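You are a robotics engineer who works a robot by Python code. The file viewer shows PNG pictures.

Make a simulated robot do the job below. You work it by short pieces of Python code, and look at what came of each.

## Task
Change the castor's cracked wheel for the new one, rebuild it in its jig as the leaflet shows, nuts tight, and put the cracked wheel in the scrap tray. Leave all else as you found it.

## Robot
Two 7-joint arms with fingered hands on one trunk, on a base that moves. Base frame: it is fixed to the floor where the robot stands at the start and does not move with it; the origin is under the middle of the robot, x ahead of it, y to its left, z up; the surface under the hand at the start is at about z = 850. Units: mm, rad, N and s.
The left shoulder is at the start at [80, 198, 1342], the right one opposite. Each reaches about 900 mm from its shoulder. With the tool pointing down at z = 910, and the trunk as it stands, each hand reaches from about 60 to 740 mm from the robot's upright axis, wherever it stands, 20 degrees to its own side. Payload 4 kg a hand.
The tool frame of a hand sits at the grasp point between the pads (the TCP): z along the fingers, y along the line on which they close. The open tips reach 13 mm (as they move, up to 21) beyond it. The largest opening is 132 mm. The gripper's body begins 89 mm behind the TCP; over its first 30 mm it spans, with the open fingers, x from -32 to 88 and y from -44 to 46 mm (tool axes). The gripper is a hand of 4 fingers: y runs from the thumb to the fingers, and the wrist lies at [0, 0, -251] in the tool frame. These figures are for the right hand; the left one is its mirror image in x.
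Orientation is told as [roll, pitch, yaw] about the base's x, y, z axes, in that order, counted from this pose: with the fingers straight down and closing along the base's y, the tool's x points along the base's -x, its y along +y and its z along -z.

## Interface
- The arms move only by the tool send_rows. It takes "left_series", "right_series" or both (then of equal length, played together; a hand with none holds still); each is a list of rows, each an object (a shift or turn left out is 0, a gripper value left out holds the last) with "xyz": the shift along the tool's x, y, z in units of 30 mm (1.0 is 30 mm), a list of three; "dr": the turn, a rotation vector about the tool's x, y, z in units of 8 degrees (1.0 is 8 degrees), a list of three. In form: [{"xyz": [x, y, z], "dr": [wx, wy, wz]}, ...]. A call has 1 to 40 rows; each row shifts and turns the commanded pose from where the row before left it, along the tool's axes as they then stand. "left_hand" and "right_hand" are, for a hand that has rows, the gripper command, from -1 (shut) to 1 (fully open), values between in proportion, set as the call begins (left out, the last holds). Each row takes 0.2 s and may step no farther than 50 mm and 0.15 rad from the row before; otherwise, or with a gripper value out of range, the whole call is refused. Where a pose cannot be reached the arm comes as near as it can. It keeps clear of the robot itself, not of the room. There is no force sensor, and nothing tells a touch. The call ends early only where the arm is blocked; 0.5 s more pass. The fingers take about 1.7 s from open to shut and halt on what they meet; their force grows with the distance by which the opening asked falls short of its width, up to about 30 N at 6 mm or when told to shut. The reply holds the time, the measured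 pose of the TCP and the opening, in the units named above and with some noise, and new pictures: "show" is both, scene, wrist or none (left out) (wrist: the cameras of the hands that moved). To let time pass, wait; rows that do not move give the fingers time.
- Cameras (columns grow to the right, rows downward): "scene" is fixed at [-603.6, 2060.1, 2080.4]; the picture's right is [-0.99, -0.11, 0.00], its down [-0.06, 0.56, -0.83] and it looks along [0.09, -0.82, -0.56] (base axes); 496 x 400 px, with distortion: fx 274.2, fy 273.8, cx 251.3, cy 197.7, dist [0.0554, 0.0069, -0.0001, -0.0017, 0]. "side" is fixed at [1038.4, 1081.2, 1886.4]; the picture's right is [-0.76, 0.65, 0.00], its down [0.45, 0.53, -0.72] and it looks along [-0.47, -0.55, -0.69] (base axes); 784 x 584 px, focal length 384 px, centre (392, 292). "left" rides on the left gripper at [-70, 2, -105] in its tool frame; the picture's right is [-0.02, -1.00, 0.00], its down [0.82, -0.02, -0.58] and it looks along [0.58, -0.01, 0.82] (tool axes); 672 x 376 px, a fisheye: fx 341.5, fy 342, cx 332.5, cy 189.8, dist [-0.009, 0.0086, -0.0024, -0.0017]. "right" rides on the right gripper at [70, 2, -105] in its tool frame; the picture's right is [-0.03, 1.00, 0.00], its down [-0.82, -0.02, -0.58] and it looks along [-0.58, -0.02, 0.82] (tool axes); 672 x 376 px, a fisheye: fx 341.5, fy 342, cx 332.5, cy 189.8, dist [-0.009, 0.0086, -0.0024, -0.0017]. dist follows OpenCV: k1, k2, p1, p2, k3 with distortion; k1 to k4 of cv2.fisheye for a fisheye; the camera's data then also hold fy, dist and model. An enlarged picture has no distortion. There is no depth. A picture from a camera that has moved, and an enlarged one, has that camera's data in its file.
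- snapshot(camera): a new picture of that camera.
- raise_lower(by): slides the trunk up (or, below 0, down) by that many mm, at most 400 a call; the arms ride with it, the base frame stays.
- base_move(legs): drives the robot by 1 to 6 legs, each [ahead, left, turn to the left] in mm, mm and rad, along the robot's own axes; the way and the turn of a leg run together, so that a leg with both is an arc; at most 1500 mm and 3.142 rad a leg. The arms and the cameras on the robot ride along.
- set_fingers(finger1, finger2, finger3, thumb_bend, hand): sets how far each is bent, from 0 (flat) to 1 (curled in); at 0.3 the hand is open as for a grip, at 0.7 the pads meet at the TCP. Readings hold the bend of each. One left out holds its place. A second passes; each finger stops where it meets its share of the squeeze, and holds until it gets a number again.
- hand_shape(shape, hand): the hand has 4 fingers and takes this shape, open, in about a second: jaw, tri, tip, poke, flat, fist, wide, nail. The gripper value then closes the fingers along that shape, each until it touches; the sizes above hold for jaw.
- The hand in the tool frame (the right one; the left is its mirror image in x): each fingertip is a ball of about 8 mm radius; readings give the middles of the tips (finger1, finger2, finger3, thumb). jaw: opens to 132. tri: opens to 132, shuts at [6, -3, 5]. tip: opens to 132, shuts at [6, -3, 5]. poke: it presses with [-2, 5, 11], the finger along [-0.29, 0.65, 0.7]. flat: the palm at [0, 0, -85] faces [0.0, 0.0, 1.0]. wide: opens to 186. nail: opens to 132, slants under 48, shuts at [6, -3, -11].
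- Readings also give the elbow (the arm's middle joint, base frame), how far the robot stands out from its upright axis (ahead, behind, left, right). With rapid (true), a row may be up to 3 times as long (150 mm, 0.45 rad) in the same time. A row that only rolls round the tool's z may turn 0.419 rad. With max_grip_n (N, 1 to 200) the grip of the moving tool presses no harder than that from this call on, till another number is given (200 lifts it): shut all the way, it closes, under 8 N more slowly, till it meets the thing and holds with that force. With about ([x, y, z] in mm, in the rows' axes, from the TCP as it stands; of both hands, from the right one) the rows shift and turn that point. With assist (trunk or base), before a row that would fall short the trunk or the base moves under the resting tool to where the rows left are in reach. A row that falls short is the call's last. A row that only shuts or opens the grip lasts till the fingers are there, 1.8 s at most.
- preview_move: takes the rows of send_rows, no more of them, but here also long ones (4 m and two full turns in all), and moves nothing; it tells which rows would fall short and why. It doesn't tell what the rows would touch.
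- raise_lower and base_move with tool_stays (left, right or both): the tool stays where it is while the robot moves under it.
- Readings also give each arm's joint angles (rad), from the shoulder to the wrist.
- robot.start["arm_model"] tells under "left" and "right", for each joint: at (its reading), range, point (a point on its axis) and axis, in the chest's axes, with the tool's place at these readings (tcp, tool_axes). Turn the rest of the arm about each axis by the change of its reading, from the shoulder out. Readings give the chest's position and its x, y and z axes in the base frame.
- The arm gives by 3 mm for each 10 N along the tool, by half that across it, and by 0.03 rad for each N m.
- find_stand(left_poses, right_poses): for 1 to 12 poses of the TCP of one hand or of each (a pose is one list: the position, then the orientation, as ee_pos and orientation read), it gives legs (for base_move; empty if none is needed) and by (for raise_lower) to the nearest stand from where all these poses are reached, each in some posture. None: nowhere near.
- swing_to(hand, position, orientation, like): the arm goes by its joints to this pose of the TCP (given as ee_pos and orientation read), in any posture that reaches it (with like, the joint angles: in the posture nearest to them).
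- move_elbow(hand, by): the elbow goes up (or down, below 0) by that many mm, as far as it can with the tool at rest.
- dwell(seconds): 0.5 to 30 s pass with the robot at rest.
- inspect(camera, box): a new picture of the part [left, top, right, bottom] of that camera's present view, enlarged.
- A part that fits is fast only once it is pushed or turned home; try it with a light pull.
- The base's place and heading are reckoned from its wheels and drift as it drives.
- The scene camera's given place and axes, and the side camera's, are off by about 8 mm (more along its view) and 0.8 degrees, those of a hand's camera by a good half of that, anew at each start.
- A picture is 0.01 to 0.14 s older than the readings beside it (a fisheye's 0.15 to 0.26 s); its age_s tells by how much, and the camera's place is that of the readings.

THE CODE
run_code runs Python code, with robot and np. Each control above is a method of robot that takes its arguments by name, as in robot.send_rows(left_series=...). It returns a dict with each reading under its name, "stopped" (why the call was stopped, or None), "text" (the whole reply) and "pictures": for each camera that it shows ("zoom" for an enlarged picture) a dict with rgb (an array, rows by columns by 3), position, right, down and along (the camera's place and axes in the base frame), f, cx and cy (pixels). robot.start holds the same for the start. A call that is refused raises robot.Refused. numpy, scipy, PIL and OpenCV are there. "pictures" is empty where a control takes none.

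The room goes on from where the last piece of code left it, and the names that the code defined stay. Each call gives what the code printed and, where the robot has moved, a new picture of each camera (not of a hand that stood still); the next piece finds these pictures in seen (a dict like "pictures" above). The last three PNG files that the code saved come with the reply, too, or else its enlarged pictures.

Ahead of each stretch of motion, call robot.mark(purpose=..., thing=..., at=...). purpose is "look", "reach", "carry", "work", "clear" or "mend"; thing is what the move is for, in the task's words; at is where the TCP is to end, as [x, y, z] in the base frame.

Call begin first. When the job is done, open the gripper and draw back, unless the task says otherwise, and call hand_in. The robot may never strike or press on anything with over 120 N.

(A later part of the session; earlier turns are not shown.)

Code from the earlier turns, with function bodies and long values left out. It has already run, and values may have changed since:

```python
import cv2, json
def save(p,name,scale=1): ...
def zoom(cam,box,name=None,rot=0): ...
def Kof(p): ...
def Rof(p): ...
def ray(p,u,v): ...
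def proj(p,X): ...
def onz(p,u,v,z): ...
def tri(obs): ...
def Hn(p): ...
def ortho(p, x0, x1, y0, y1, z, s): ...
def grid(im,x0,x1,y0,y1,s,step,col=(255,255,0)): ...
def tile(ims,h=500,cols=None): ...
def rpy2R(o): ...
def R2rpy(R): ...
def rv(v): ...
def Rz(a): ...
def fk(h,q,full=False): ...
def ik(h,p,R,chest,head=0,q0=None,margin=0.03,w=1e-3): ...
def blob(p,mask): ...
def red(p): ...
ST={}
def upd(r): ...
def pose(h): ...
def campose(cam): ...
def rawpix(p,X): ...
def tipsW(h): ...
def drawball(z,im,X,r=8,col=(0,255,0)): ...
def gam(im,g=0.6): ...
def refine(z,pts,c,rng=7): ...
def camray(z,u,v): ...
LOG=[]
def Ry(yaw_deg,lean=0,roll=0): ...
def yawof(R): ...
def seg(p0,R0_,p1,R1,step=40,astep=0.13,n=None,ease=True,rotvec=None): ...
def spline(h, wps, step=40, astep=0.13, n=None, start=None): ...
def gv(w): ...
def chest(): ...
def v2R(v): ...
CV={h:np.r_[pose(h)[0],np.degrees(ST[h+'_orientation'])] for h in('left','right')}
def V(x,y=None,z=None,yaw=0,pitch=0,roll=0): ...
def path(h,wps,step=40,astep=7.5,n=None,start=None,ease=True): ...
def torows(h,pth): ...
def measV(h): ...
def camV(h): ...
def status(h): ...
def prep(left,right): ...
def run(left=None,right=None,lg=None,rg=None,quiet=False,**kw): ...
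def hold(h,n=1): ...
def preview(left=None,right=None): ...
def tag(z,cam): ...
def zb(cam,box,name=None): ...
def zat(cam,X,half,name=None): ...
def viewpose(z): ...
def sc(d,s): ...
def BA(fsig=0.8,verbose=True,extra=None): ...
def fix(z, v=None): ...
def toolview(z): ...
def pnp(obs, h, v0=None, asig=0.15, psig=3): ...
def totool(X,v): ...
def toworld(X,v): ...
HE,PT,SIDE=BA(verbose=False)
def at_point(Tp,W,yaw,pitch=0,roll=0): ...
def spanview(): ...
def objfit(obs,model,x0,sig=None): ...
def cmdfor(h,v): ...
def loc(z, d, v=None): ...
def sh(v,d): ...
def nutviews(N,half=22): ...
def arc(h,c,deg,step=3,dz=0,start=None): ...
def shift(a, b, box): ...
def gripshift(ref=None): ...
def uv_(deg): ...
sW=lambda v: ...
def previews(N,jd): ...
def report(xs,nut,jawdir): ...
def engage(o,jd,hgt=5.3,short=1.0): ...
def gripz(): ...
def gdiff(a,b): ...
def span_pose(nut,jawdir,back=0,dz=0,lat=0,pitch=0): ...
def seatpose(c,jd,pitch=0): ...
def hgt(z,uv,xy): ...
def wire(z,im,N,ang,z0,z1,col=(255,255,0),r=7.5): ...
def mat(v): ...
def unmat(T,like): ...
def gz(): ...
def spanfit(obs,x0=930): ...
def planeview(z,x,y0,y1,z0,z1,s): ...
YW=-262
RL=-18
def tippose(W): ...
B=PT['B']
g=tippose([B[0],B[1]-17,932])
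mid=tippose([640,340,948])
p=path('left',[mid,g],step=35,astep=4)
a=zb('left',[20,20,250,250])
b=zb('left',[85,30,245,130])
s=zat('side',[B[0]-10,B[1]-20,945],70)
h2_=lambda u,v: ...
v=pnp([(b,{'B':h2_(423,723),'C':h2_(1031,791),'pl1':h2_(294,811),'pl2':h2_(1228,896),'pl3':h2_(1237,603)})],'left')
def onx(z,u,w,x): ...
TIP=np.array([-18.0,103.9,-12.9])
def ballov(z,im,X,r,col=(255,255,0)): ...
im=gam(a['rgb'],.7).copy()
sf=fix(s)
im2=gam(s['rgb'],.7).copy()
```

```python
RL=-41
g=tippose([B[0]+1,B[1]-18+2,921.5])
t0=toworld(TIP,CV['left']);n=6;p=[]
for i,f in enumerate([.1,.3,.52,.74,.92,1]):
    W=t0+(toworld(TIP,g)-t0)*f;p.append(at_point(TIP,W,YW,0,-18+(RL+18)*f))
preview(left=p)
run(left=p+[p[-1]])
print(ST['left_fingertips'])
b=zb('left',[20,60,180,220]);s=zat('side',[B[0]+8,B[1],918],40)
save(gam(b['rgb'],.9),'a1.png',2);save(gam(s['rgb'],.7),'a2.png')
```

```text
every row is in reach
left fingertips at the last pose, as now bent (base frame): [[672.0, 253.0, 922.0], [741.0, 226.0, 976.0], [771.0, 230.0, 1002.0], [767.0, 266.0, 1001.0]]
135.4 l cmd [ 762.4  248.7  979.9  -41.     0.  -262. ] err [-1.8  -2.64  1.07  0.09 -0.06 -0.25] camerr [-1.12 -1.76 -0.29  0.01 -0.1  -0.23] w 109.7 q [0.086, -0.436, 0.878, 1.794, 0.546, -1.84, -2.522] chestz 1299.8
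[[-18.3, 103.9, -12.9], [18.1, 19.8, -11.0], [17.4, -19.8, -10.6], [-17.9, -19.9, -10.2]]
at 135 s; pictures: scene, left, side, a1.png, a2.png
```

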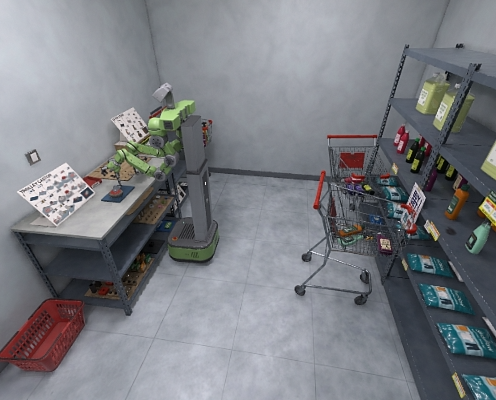

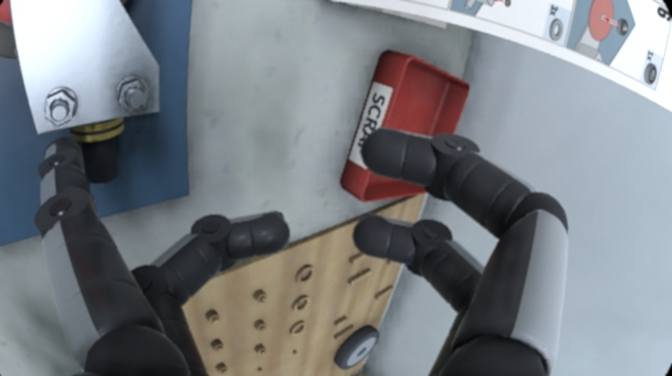

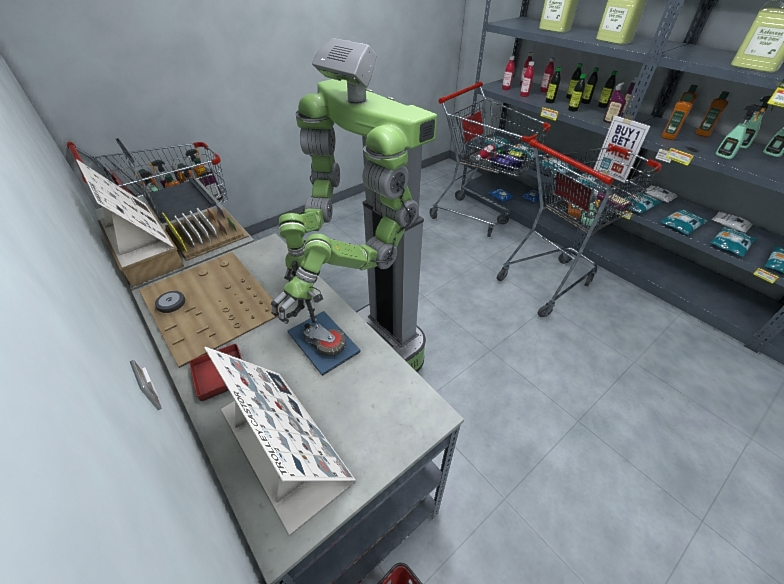

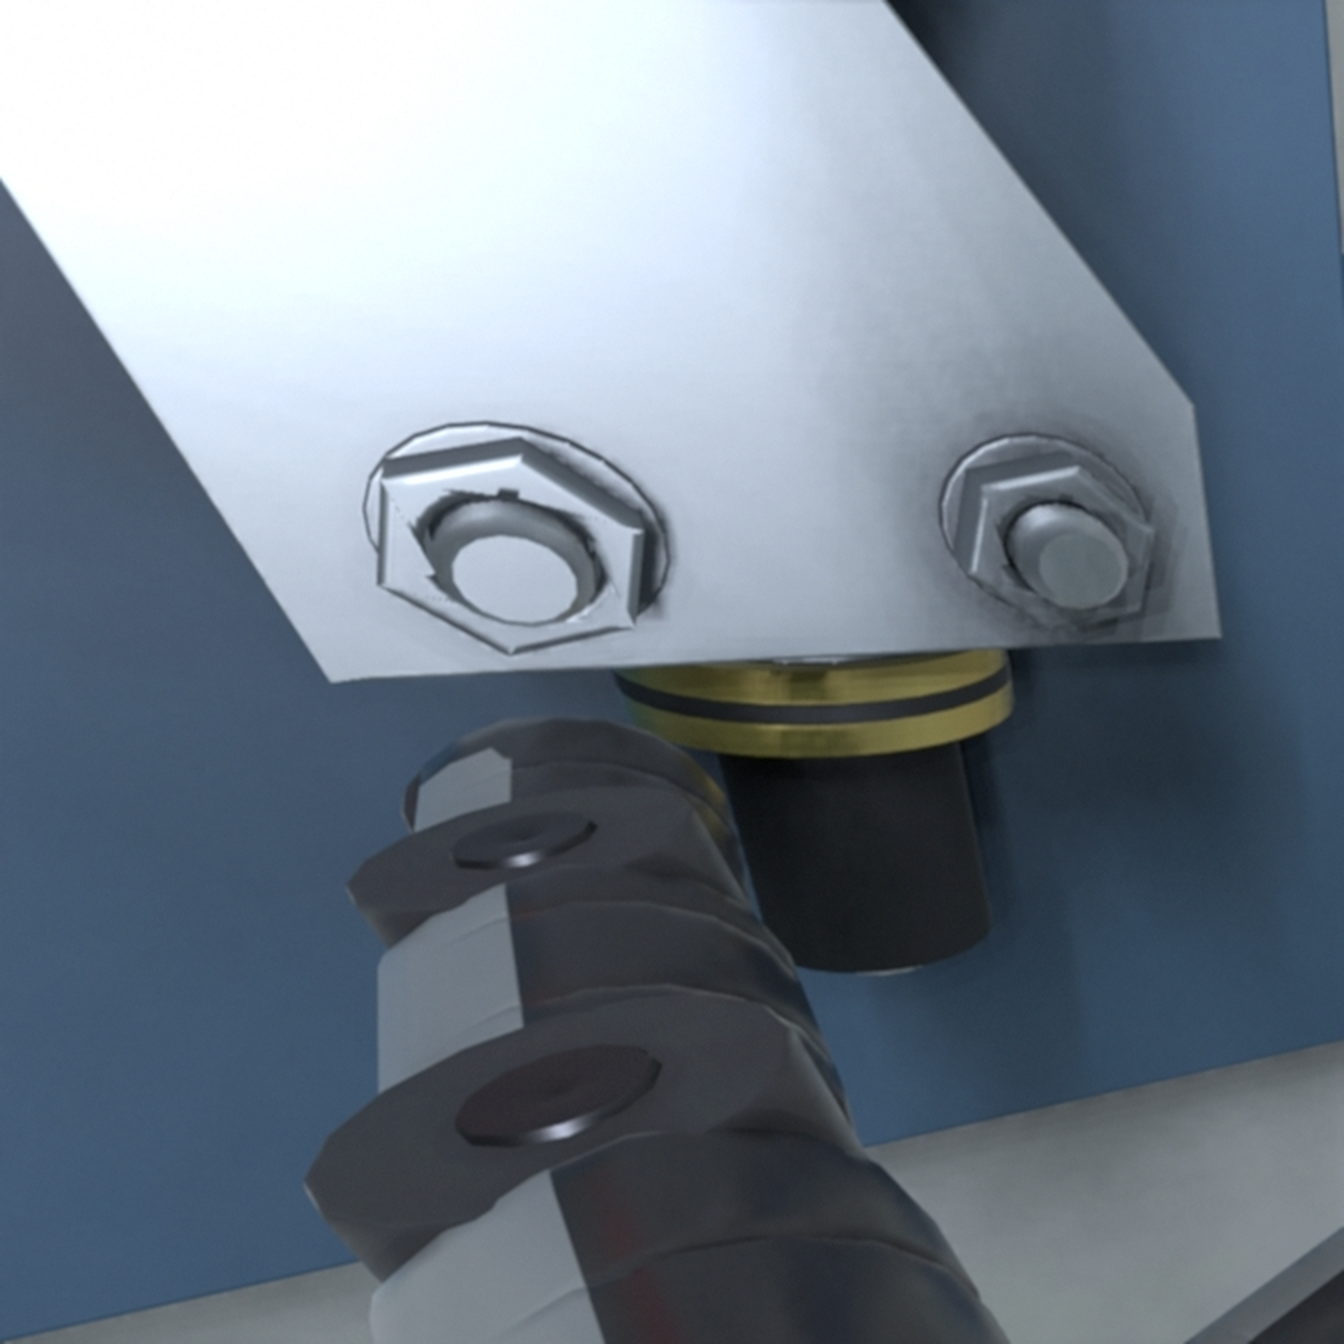

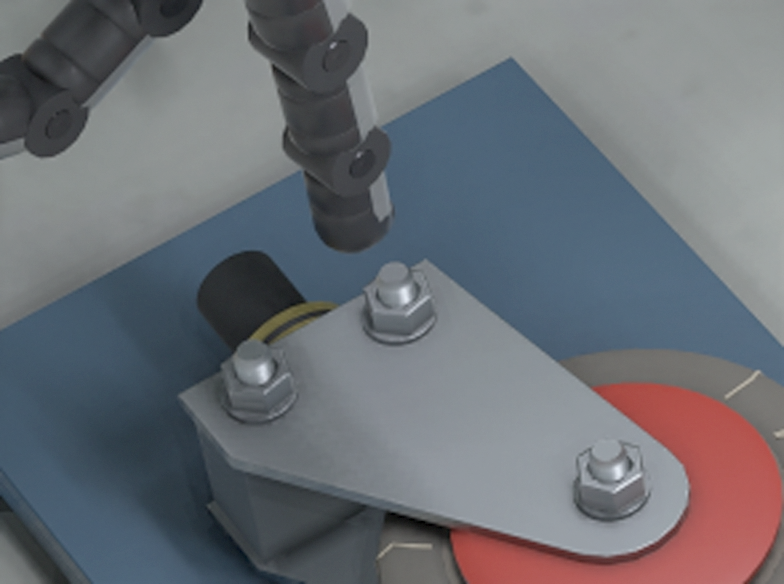

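```python
v=pnp([(b,{'B':h2_(515,579),'C':h2_(1083,568),'pl1':h2_(331,683),'pl2':h2_(1221,637),'pl3':h2_(1194,405)})],'left')
tipw=toworld(TIP,v);DT=tipw-toworld(TIP,CV['left']);print(tipw,DT)
b0,s0=b,s
def orbit(N,a0,a1,z0,z1,r=13.4,nail=1.3,da=22.5):
    n=int(np.ceil(abs(a1-a0)/da));out=[]
    for t in np.arange(1,n+1)/n:
        a=a0+(a1-a0)*t;an=(a-(YW+270)+180)%360-180
        rr=r+nail*np.exp(-(an/35)**2)
        out.append(tippose(np.r_[N[:2],z0+(z1-z0)*t]+rr*uv_(a)-DT))
    return out
def polar(N,a,r,z): return tippose(np.r_[N[:2],z]+r*uv_(a)-DT)
p=[polar(B,-90,17,917.5),polar(B,-88,16,915.4)]+orbit(B,-88,255,915.3,915.6)+[polar(B,270,17.5,915.8)]
robot.mark(purpose='work',thing='nut',at=list(p[-1][:3]))
run(left=p)
print(ST['left_fingertips'])
b=zb('left',[20,60,180,220]);s=zat('side',[B[0]+8,B[1],918],40)
save(gam(b['rgb'],.9),'a1.png',2);save(tile([gam(s0['rgb'],.7)[180:450,180:480],gam(s['rgb'],.7)[180:450,180:480]],800),'a2.png')
```

```text
pnp [ 760.38  246.04  978.98  -40.75   -0.1  -262.34] d [-2.02 -2.7  -0.95  0.25 -0.1  -0.34] res 0.345
[671.61560175 252.36179767 920.96662453] [-2.2510945  -2.11469159 -0.53337547]
139.5 l cmd [ 763.7  249.4  974.8  -41.     0.  -262. ] err [-0.45 -3.26  2.34  0.21 -0.06 -0.31] camerr [ 0.38 -1.68  1.53 -0.   -0.14 -0.28] w 109.2 q [0.086, -0.435, 0.874, 1.784, 0.538, -1.822, -2.531] chestz 1299.8
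[[-18.1, 104.4, -14.8], [18.1, 19.8, -11.0], [17.4, -19.8, -10.6], [-17.9, -19.9, -10.2]]
at 140 s; pictures: scene, left, side, a1.png, a2.png
```

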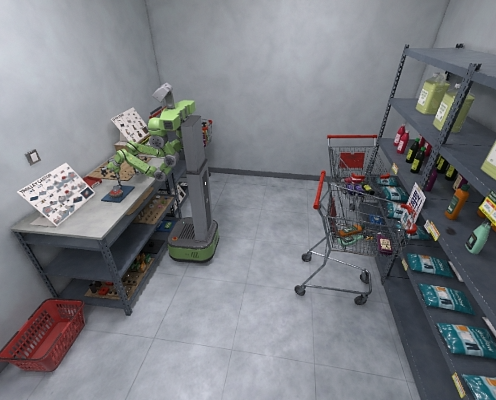

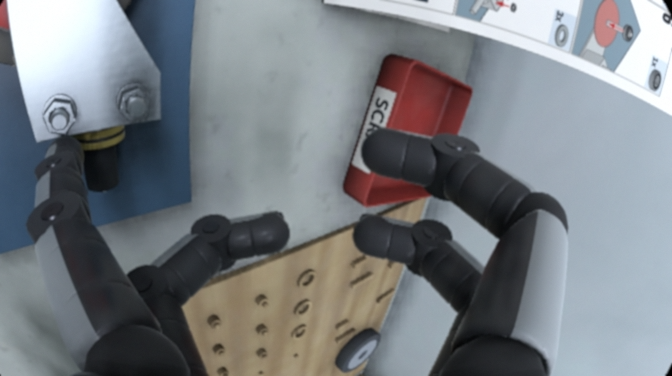

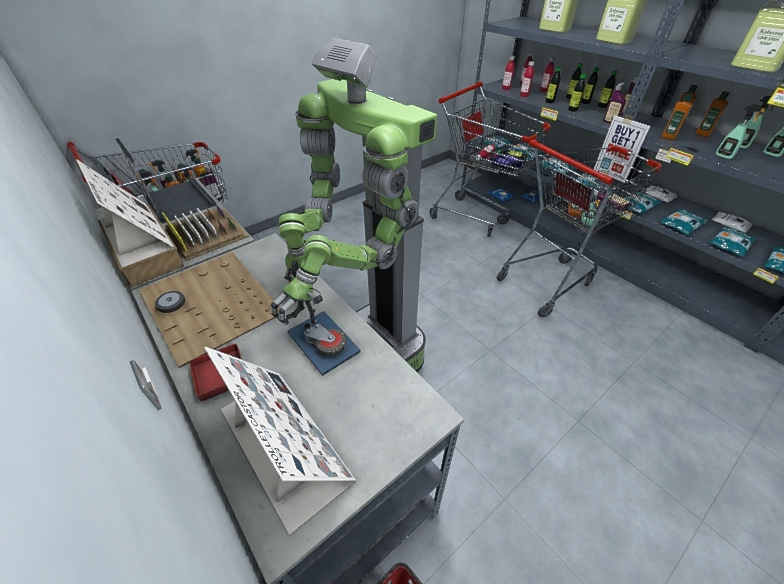

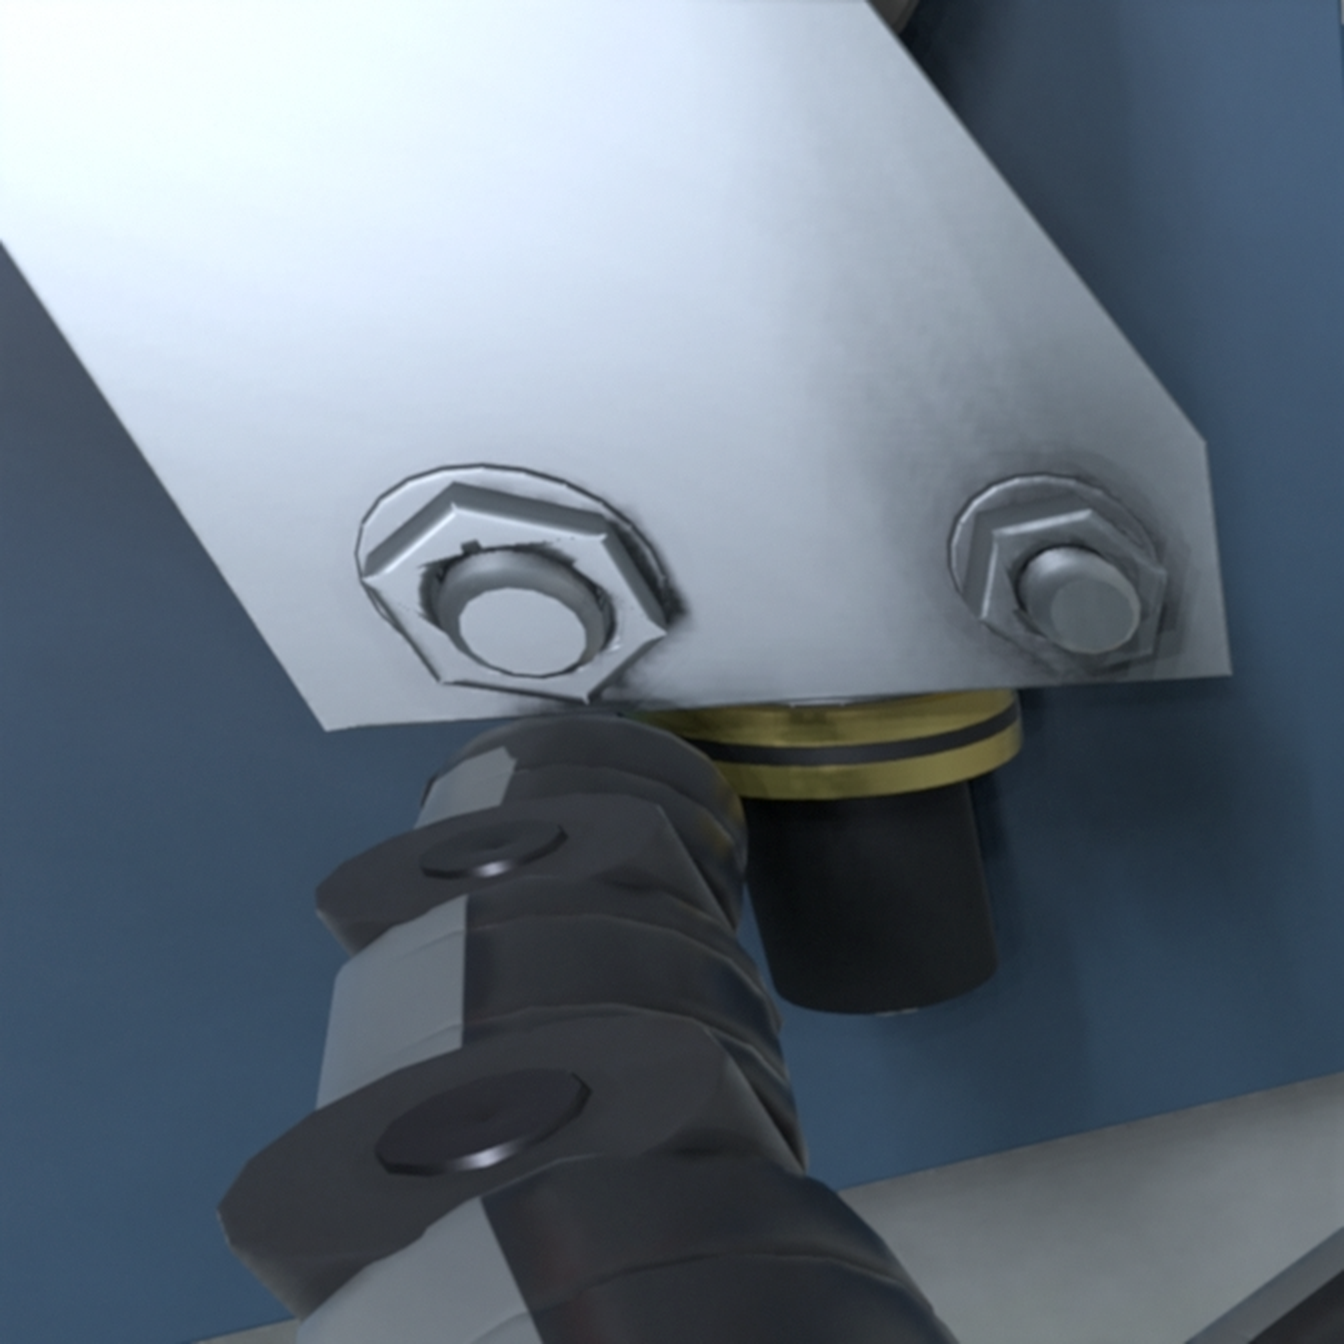

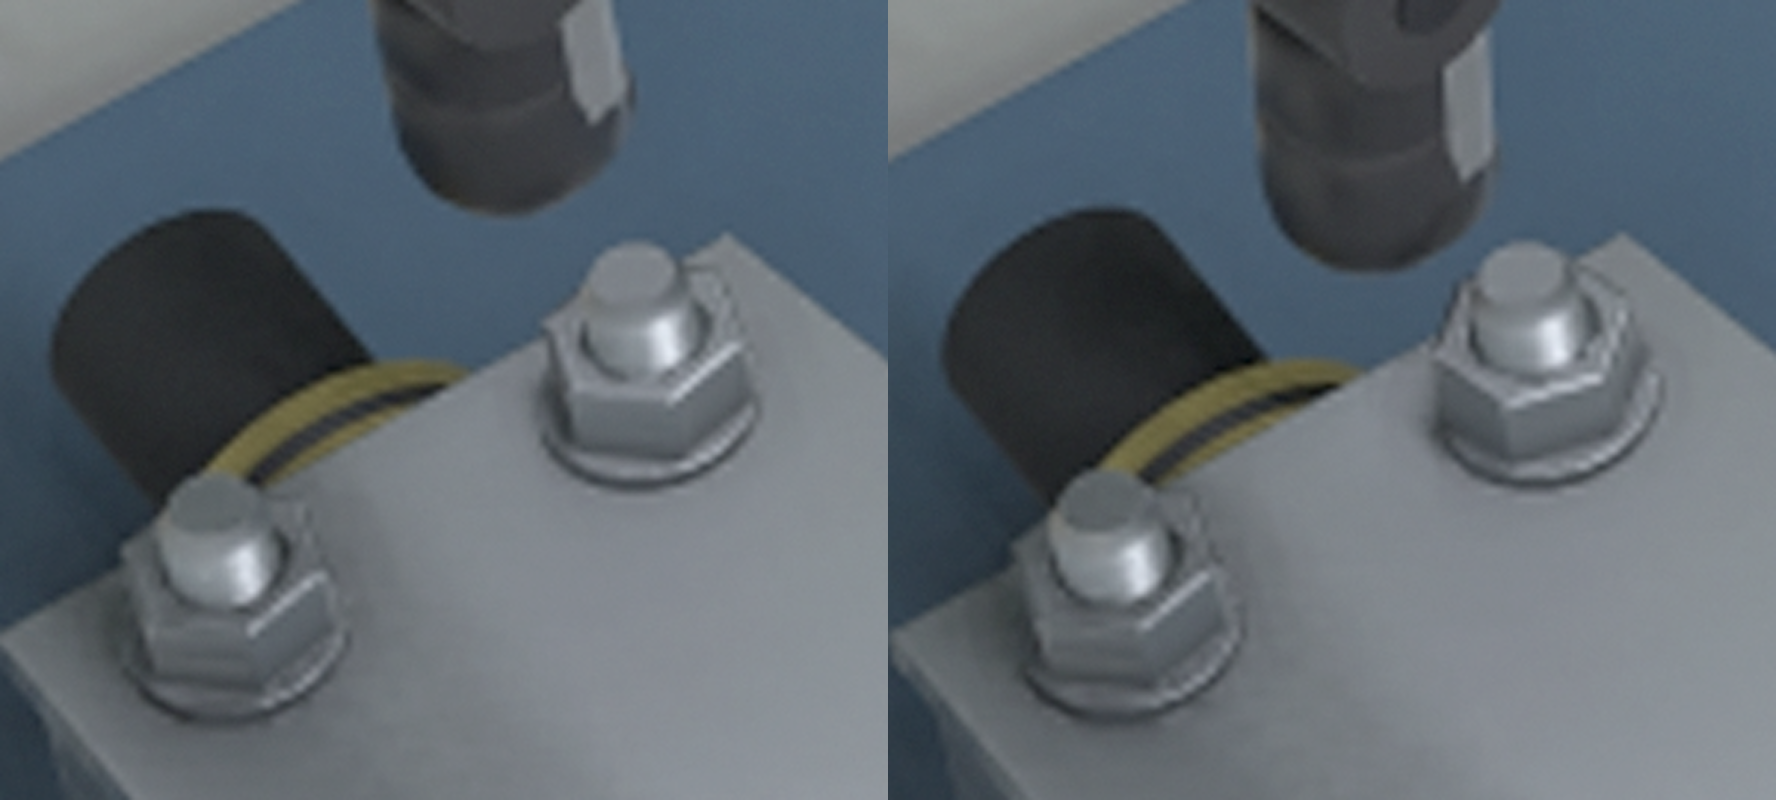

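```python
v1=pnp([(b,{'B':h2_(523,631),'C':h2_(1095,614),'pl1':h2_(325,731),'pl2':h2_(1231,676),'pl3':h2_(1204,441)})],'left')
print(toworld([-18,104.4,-14.8],v1),toworld(TIP,v1)-toworld(TIP,CV['left']),ST['left_bend'])
def nutfit(z,v,N,uvs):
    zf=fix(z,v);out=[]
    for zz in np.arange(913,922,.1):
        P=np.array([onz(zf,u,w,zz) for u,w in uvs]);c=P.mean(0);out.append((np.linalg.norm(c[:2]-N[:2]),zz,np.linalg.norm(P-c,axis=1).mean(),np.degrees(np.angle(np.exp(6j*np.arctan2(P[:,1]-c[1],P[:,0]-c[0])).mean()))/6))
    print('nut top: res %.2f z %.2f r %.2f ang %.1f'%min(out))
nutfit(b0,v,B,[h2_(*q) for q in[(521,459),(639,531),(628,621),(512,648),(388,583),(391,480)]])
nutfit(b,v1,B,[h2_(*q) for q in[(455,505),(603,537),(662,632),(585,696),(442,679),(369,578)]])
print(LOG[-1])
```

```text
pnp [ 761.    248.6   974.78  -40.73   -0.08 -262.22] d [-2.65 -0.76  0.02  0.27 -0.08 -0.22] res 0.285
[670.59994056 254.49414062 917.90479988] [-2.91438177 -0.37628834  0.45780076] [0.0, 0.68, 0.68, 0.51]
nut top: res 0.19 z 914.40 r 6.95 ang 11.7
nut top: res 0.01 z 914.50 r 7.07 ang -19.4
time_s: 139.5
left_ee_pos: [763.2, 246.1, 977.1]
left_orientation: [-0.712, -0.001, 1.705]
left_grip_width: 109.2
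left_shape: fingers
left_bend: [0.0, 0.68, 0.68, 0.51]
left_fingertips: [[-18.1, 104.4, -14.8], [18.1, 19.8, -11.0], [17.4, -19.8, -10.6], [-17.9, -19.9, -10.2]]
left_joint angles: [0.086, -0.435, 0.874, 1.784, 0.538, -1.822, -2.531]
left_elbow: [331.9, 198.7, 1010.8]
right_ee_pos: [597.6, 71.9, 923.1]
right_orientation: [0.003, -0.001, 0.703]
right_grip_width: 6.5
right_shape: nail
right_bend: [0.74, 0.73, 0.73, 0.58]
right_fingertips: [[17.4, 9.0, -11.1], [-18.0, 11.0, -11.7], [-18.1, -11.6, -11.1], [19.0, -12.3, -11.3]]
right_joint angles: [-0.737, -0.253, 1.161, 1.159, 1.838, 2.873, 0.297]
right_elbow: [383.4, -120.8, 1059.3]
left joints allow a turn about the tool's z of: [0.524, -5.585]
trunk travel left (down, up): [-709.0, 131.0]
robot x, y, heading: [216.1, -0.5, -0.001]
stands out: [575.0, 275.0, 330.0, 309.0]
chest position: [222.5, 2.0, 1299.8]
chest axes: [[1.0, -0.0021, -0.0017], [0.0021, 1.0, -0.0007], [0.0017, 0.0007, 1.0]]
at 140 s; pictures: none, as the robot has not moved
```

```python
TIP=np.array([-18,104.3,-14.4]);DT=np.array([-2.6,-1.2,0.1]);b1,s1=b,s
p=[polar(B,-90,15,915.0)]+orbit(B,-90,260,914.9,915.1,r=11.8,nail=2.0)+[polar(B,275,16.5,915.3)]
robot.mark(purpose='work',thing='nut',at=list(p[-1][:3]))
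run(left=p)
print(ST['left_fingertips'])
b=zb('left',[20,60,180,220]);s=zat('side',[B[0]+8,B[1],918],40)
save(gam(b['rgb'],.9),'a1.png',2);save(tile([gam(s0['rgb'],.7)[180:450,180:480],gam(s['rgb'],.7)[180:450,180:480]],800),'a2.png')
```

```text
143.6 l cmd [ 766.7  249.7  972.8  -41.     0.  -262. ] err [-1.42 -3.88 -0.16  0.21 -0.06 -0.31] camerr [-0.51 -3.62 -1.08  0.04 -0.11 -0.25] w 112.7 q [0.084, -0.433, 0.869, 1.772, 0.527, -1.803, -2.536] chestz 1299.8
[[-18.0, 106.5, -15.2], [18.1, 19.8, -11.0], [17.4, -19.8, -10.6], [-18.3, -21.0, -10.5]]
at 144 s; pictures: scene, left, side, a1.png, a2.png
```

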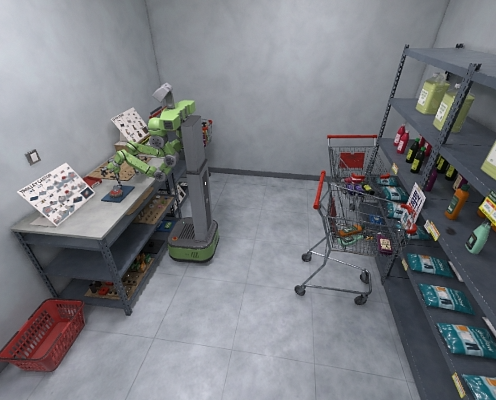

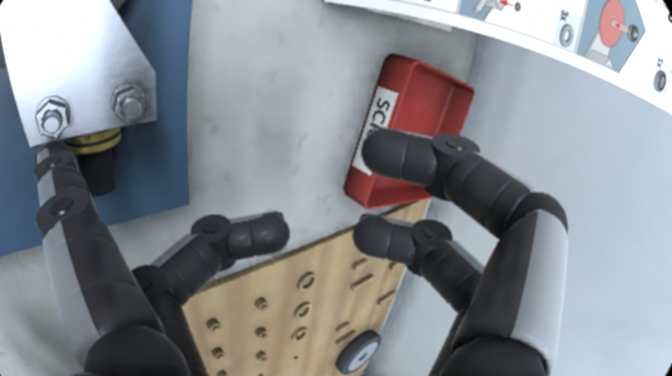

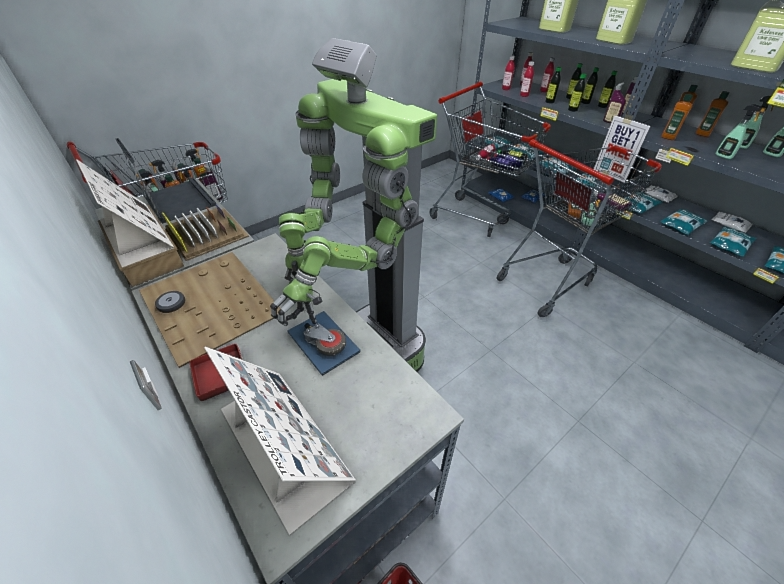

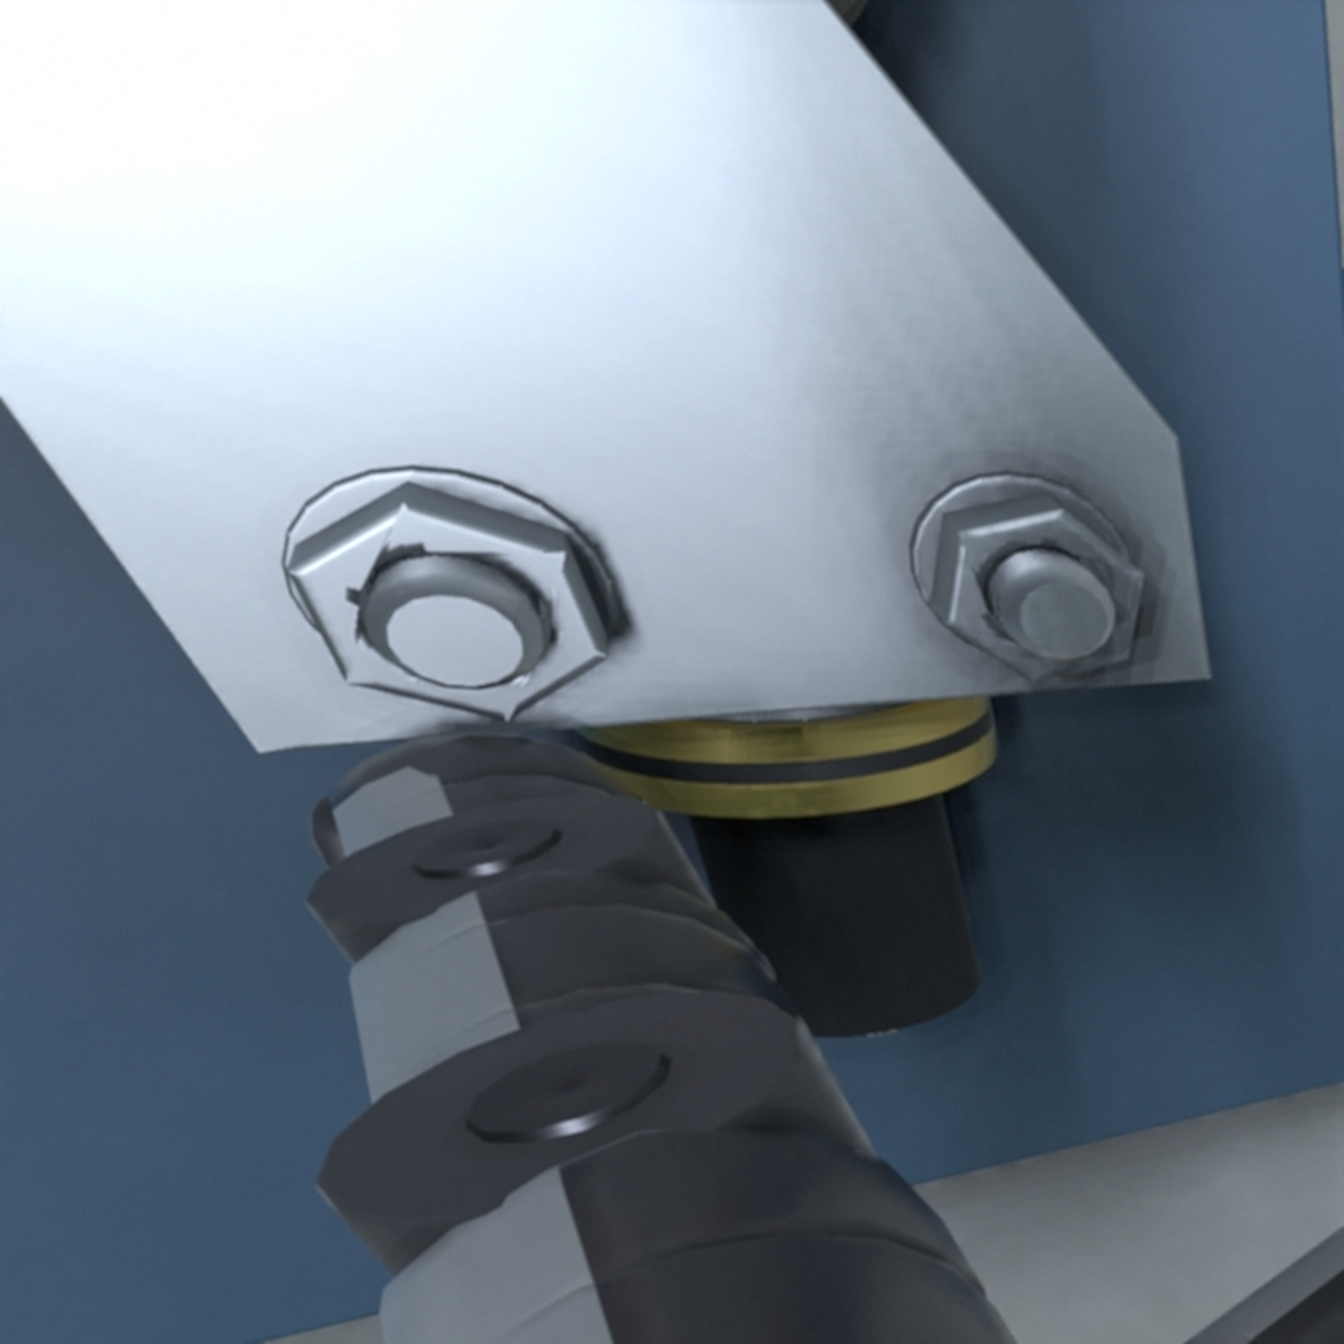

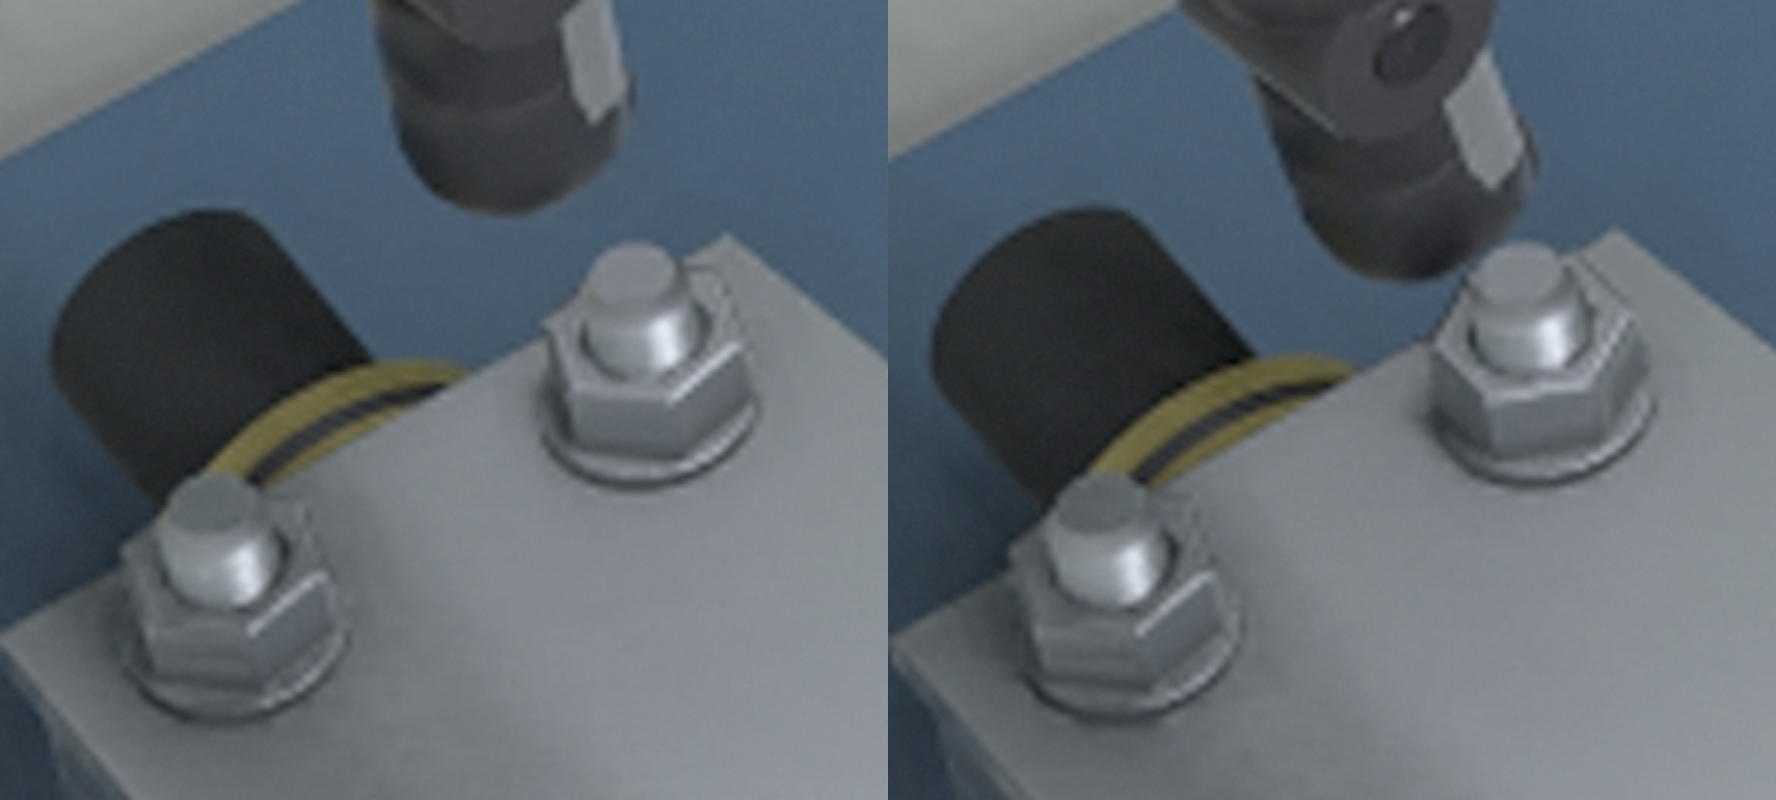

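```python
TIP=np.array([-18,104.3,-14.0]);DT=np.array([-2.3,-2.0,-0.2]);b2,s2=b,s
fx=uv_(YW+270);fy=uv_(YW+360)
def ell(N,angs,z,rx=12.0,rf=7.0,lead=5.0):
    out=[]
    for a in np.radians(angs):
        out.append(tippose(np.r_[N[:2],z]+fx*(rf*np.cos(a)-lead*np.sin(a))+fy*rx*np.sin(a)-DT))
    return out
ims=[];ims2=[]
for seg in(np.arange(-90,1,22.5),np.arange(22.5,181,22.5),np.arange(202.5,271,22.5)):
    run(left=ell(B,seg,915.0));print(ST['left_fingertips'][0],ST['left_bend'][0])
    b=zb('left',[0,70,160,230]);s=zat('side',[B[0]+8,B[1],918],40)
    ims.append(gam(b['rgb'],.9));ims2.append(gam(s['rgb'],.7)[130:450,210:530])
save(tile(ims,660),'a1.png');save(tile(ims2,660),'a2.png')
```

```text
145.1 l cmd [ 771.6  267.9  973.1  -41.     0.  -262. ] err [-0.25 -5.46  1.54 -0.25  0.74  0.61] camerr [ 1.54 -4.74  0.22 -0.17  0.82  0.72] w 108.4 q [0.141, -0.384, 0.848, 1.77, 0.581, -1.831, -2.546] chestz 1295.1
[-18.3, 102.2, -12.1] 0.0
147.6 l cmd [ 757.8  265.9  973.1  -41.     0.  -262. ] err [-4.19 -1.71  1.44  0.43 -0.4  -0.6 ] camerr [-3.76 -1.7  -0.2   0.42 -0.4  -0.46] w 110.8 q [0.145, -0.435, 0.86, 1.815, 0.592, -1.857, -2.567] chestz 1294.2
[-17.5, 105.0, -14.7] 0.0
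148.9 l cmd [ 771.3  255.7  973.1  -41.     0.  -262. ] err [-2.44 -2.5  -0.06  0.09 -0.11 -0.31] camerr [-0.7  -1.88  0.79  0.09 -0.01 -0.19] w 106.2 q [0.103, -0.393, 0.855, 1.773, 0.559, -1.84, -2.536] chestz 1295.6
[-18.1, 100.9, -11.3] 0.03
at 149 s; pictures: scene, right, left, side, a1.png, a2.png
```

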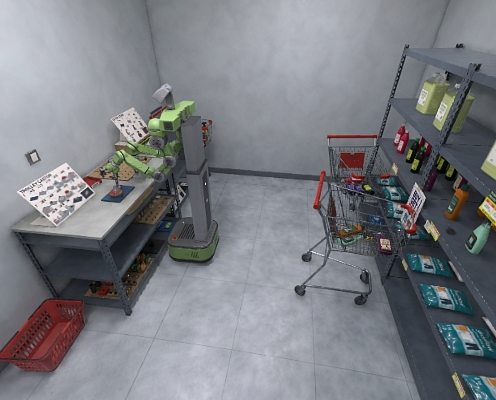

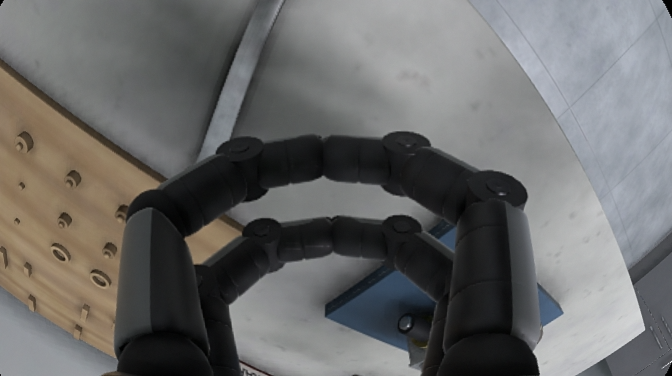

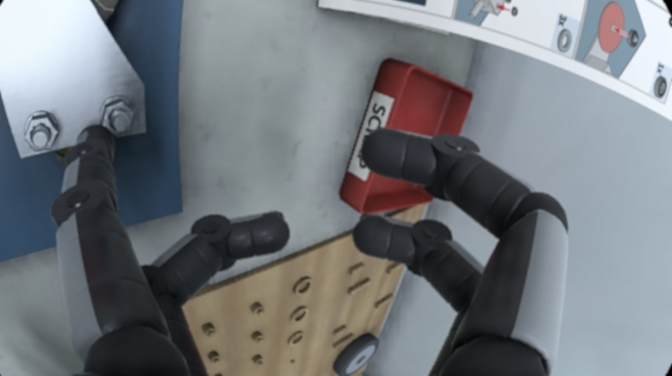

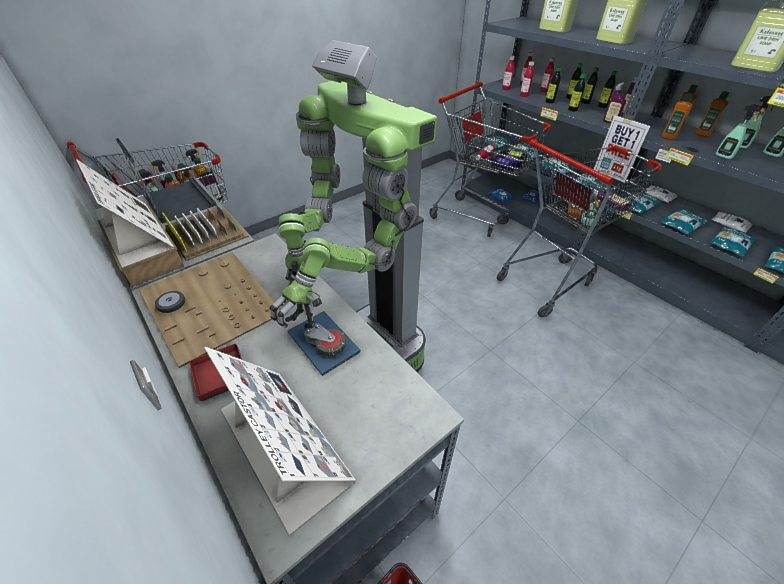

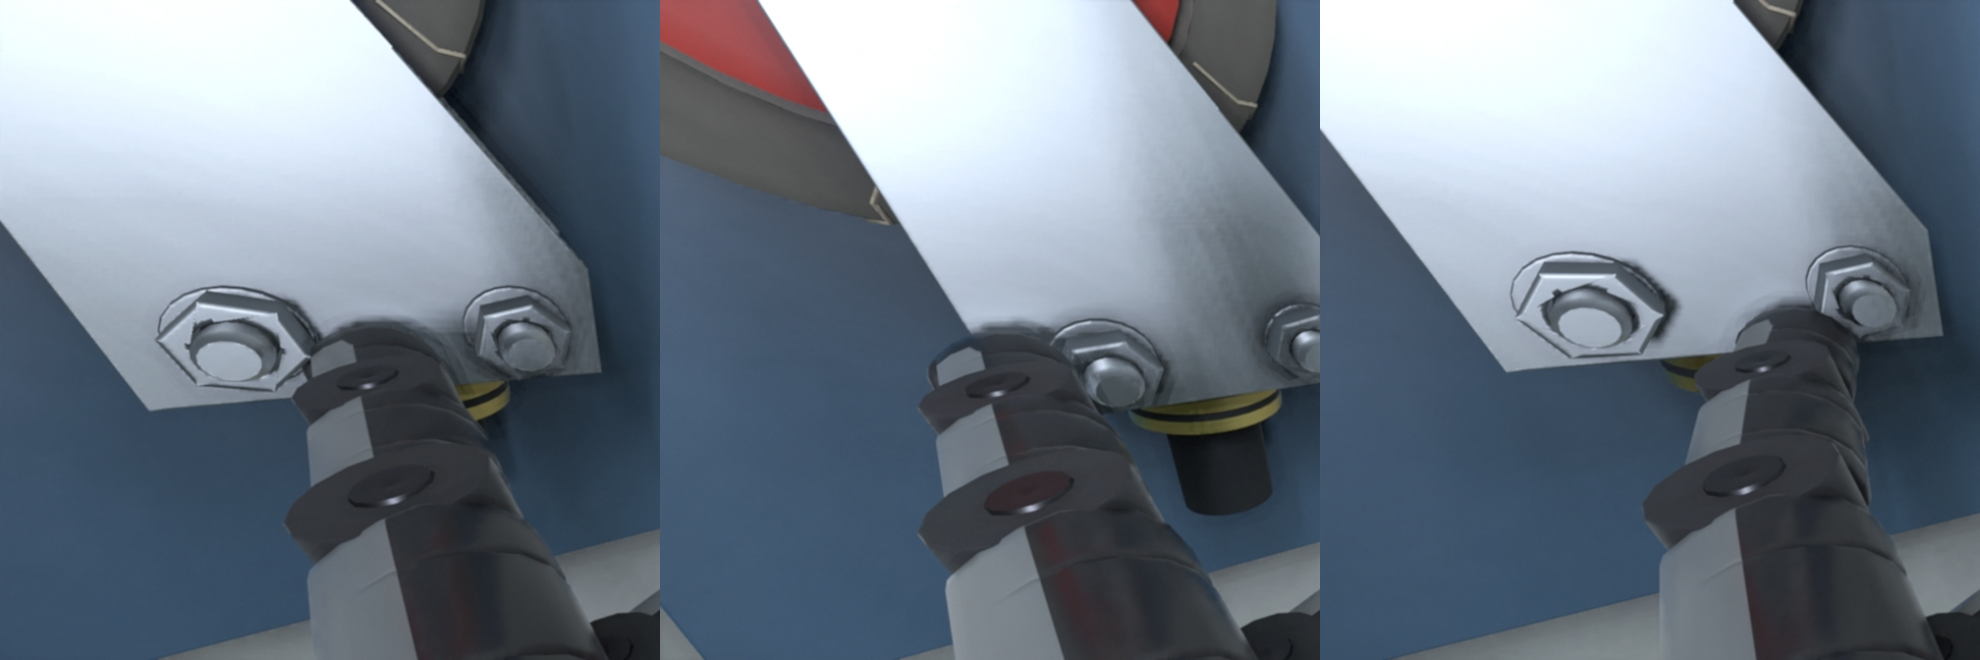

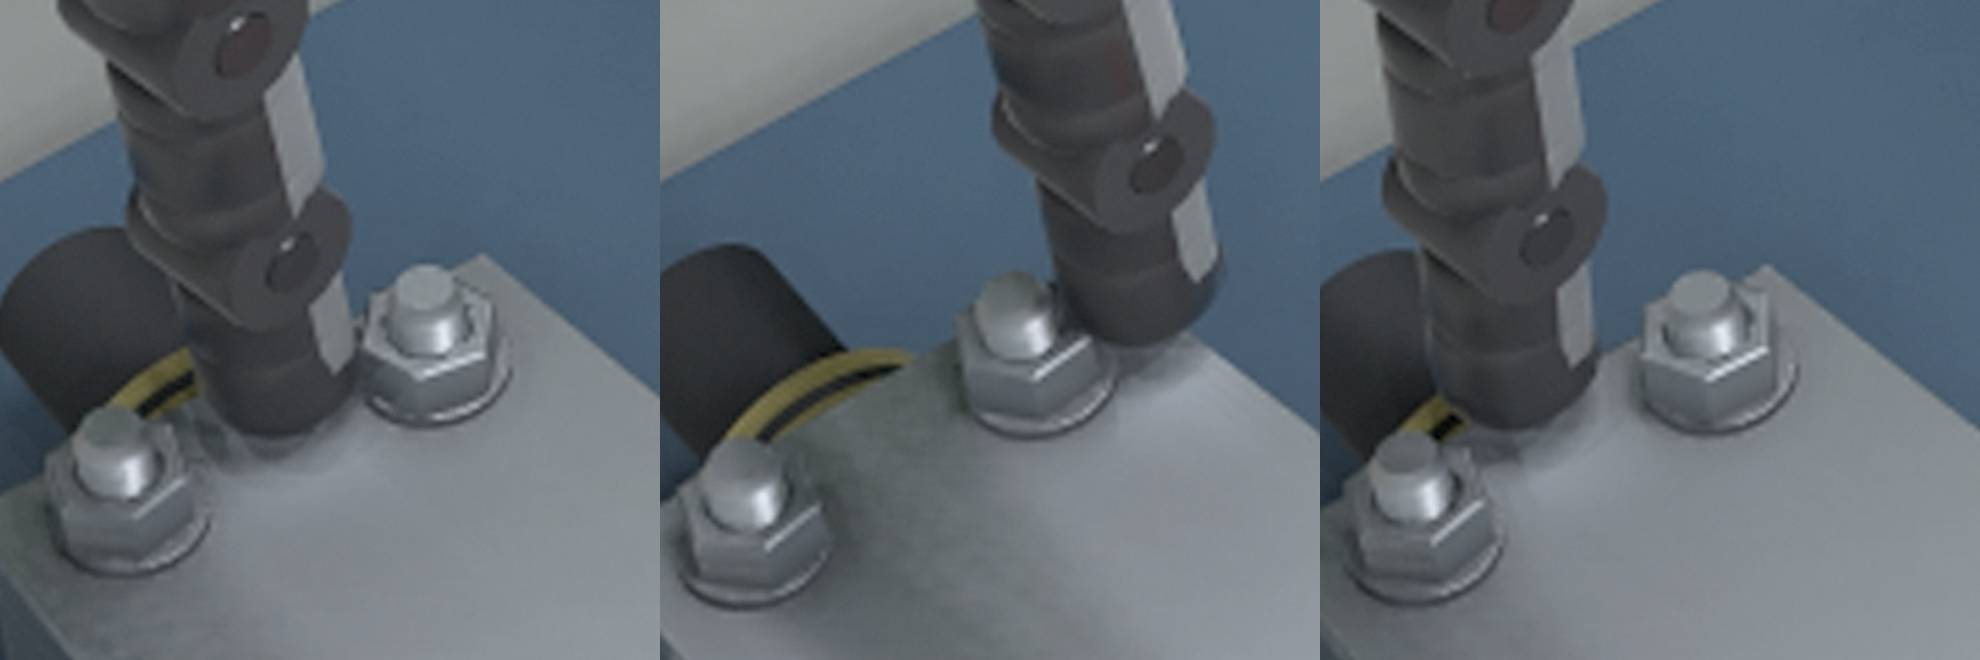

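```python
b3=zb('left',[0,70,160,230]);s3=zat('side',[B[0]+8,B[1],918],40)
sp=zat('side',[600,70,855],130);rp=zb('right',[100,0,400,300])
save(gam(b3['rgb'],.9),'a1.png',2);save(tile([gam(s0['rgb'],.7)[180:450,180:480],gam(s3['rgb'],.7)[180:450,180:480]],800),'a2.png')
save(tile([gam(sp['rgb']),gam(rp['rgb'])],700),'a3.png')
for t in LOG[-3:]: print([l for l in t.split('\n') if l.startswith(('time','right_grip','left_fingertips','chest pos'))])
```

```text
['time_s: 145.1', 'left_fingertips: [[-18.3, 102.2, -12.1], [18.1, 19.8, -11.0], [17.4, -19.8, -10.6], [-18.4, -20.3, -10.0]]', 'right_grip_width: 0.2', 'chest position: [223.8, -0.1, 1295.1]']
['time_s: 147.6', 'left_fingertips: [[-17.5, 105.0, -14.7], [18.1, 19.8, -11.0], [17.4, -19.8, -10.6], [-17.9, -20.9, -9.7]]', 'right_grip_width: 0.2', 'chest position: [221.9, 3.2, 1294.2]']
['time_s: 148.9', 'left_fingertips: [[-18.1, 100.9, -11.3], [18.1, 19.8, -11.0], [17.4, -19.8, -10.6], [-18.1, -19.4, -9.4]]', 'right_grip_width: 0.2', 'chest position: [222.8, 2.9, 1295.6]']
at 149 s; pictures: a1.png, a2.png, a3.png
```

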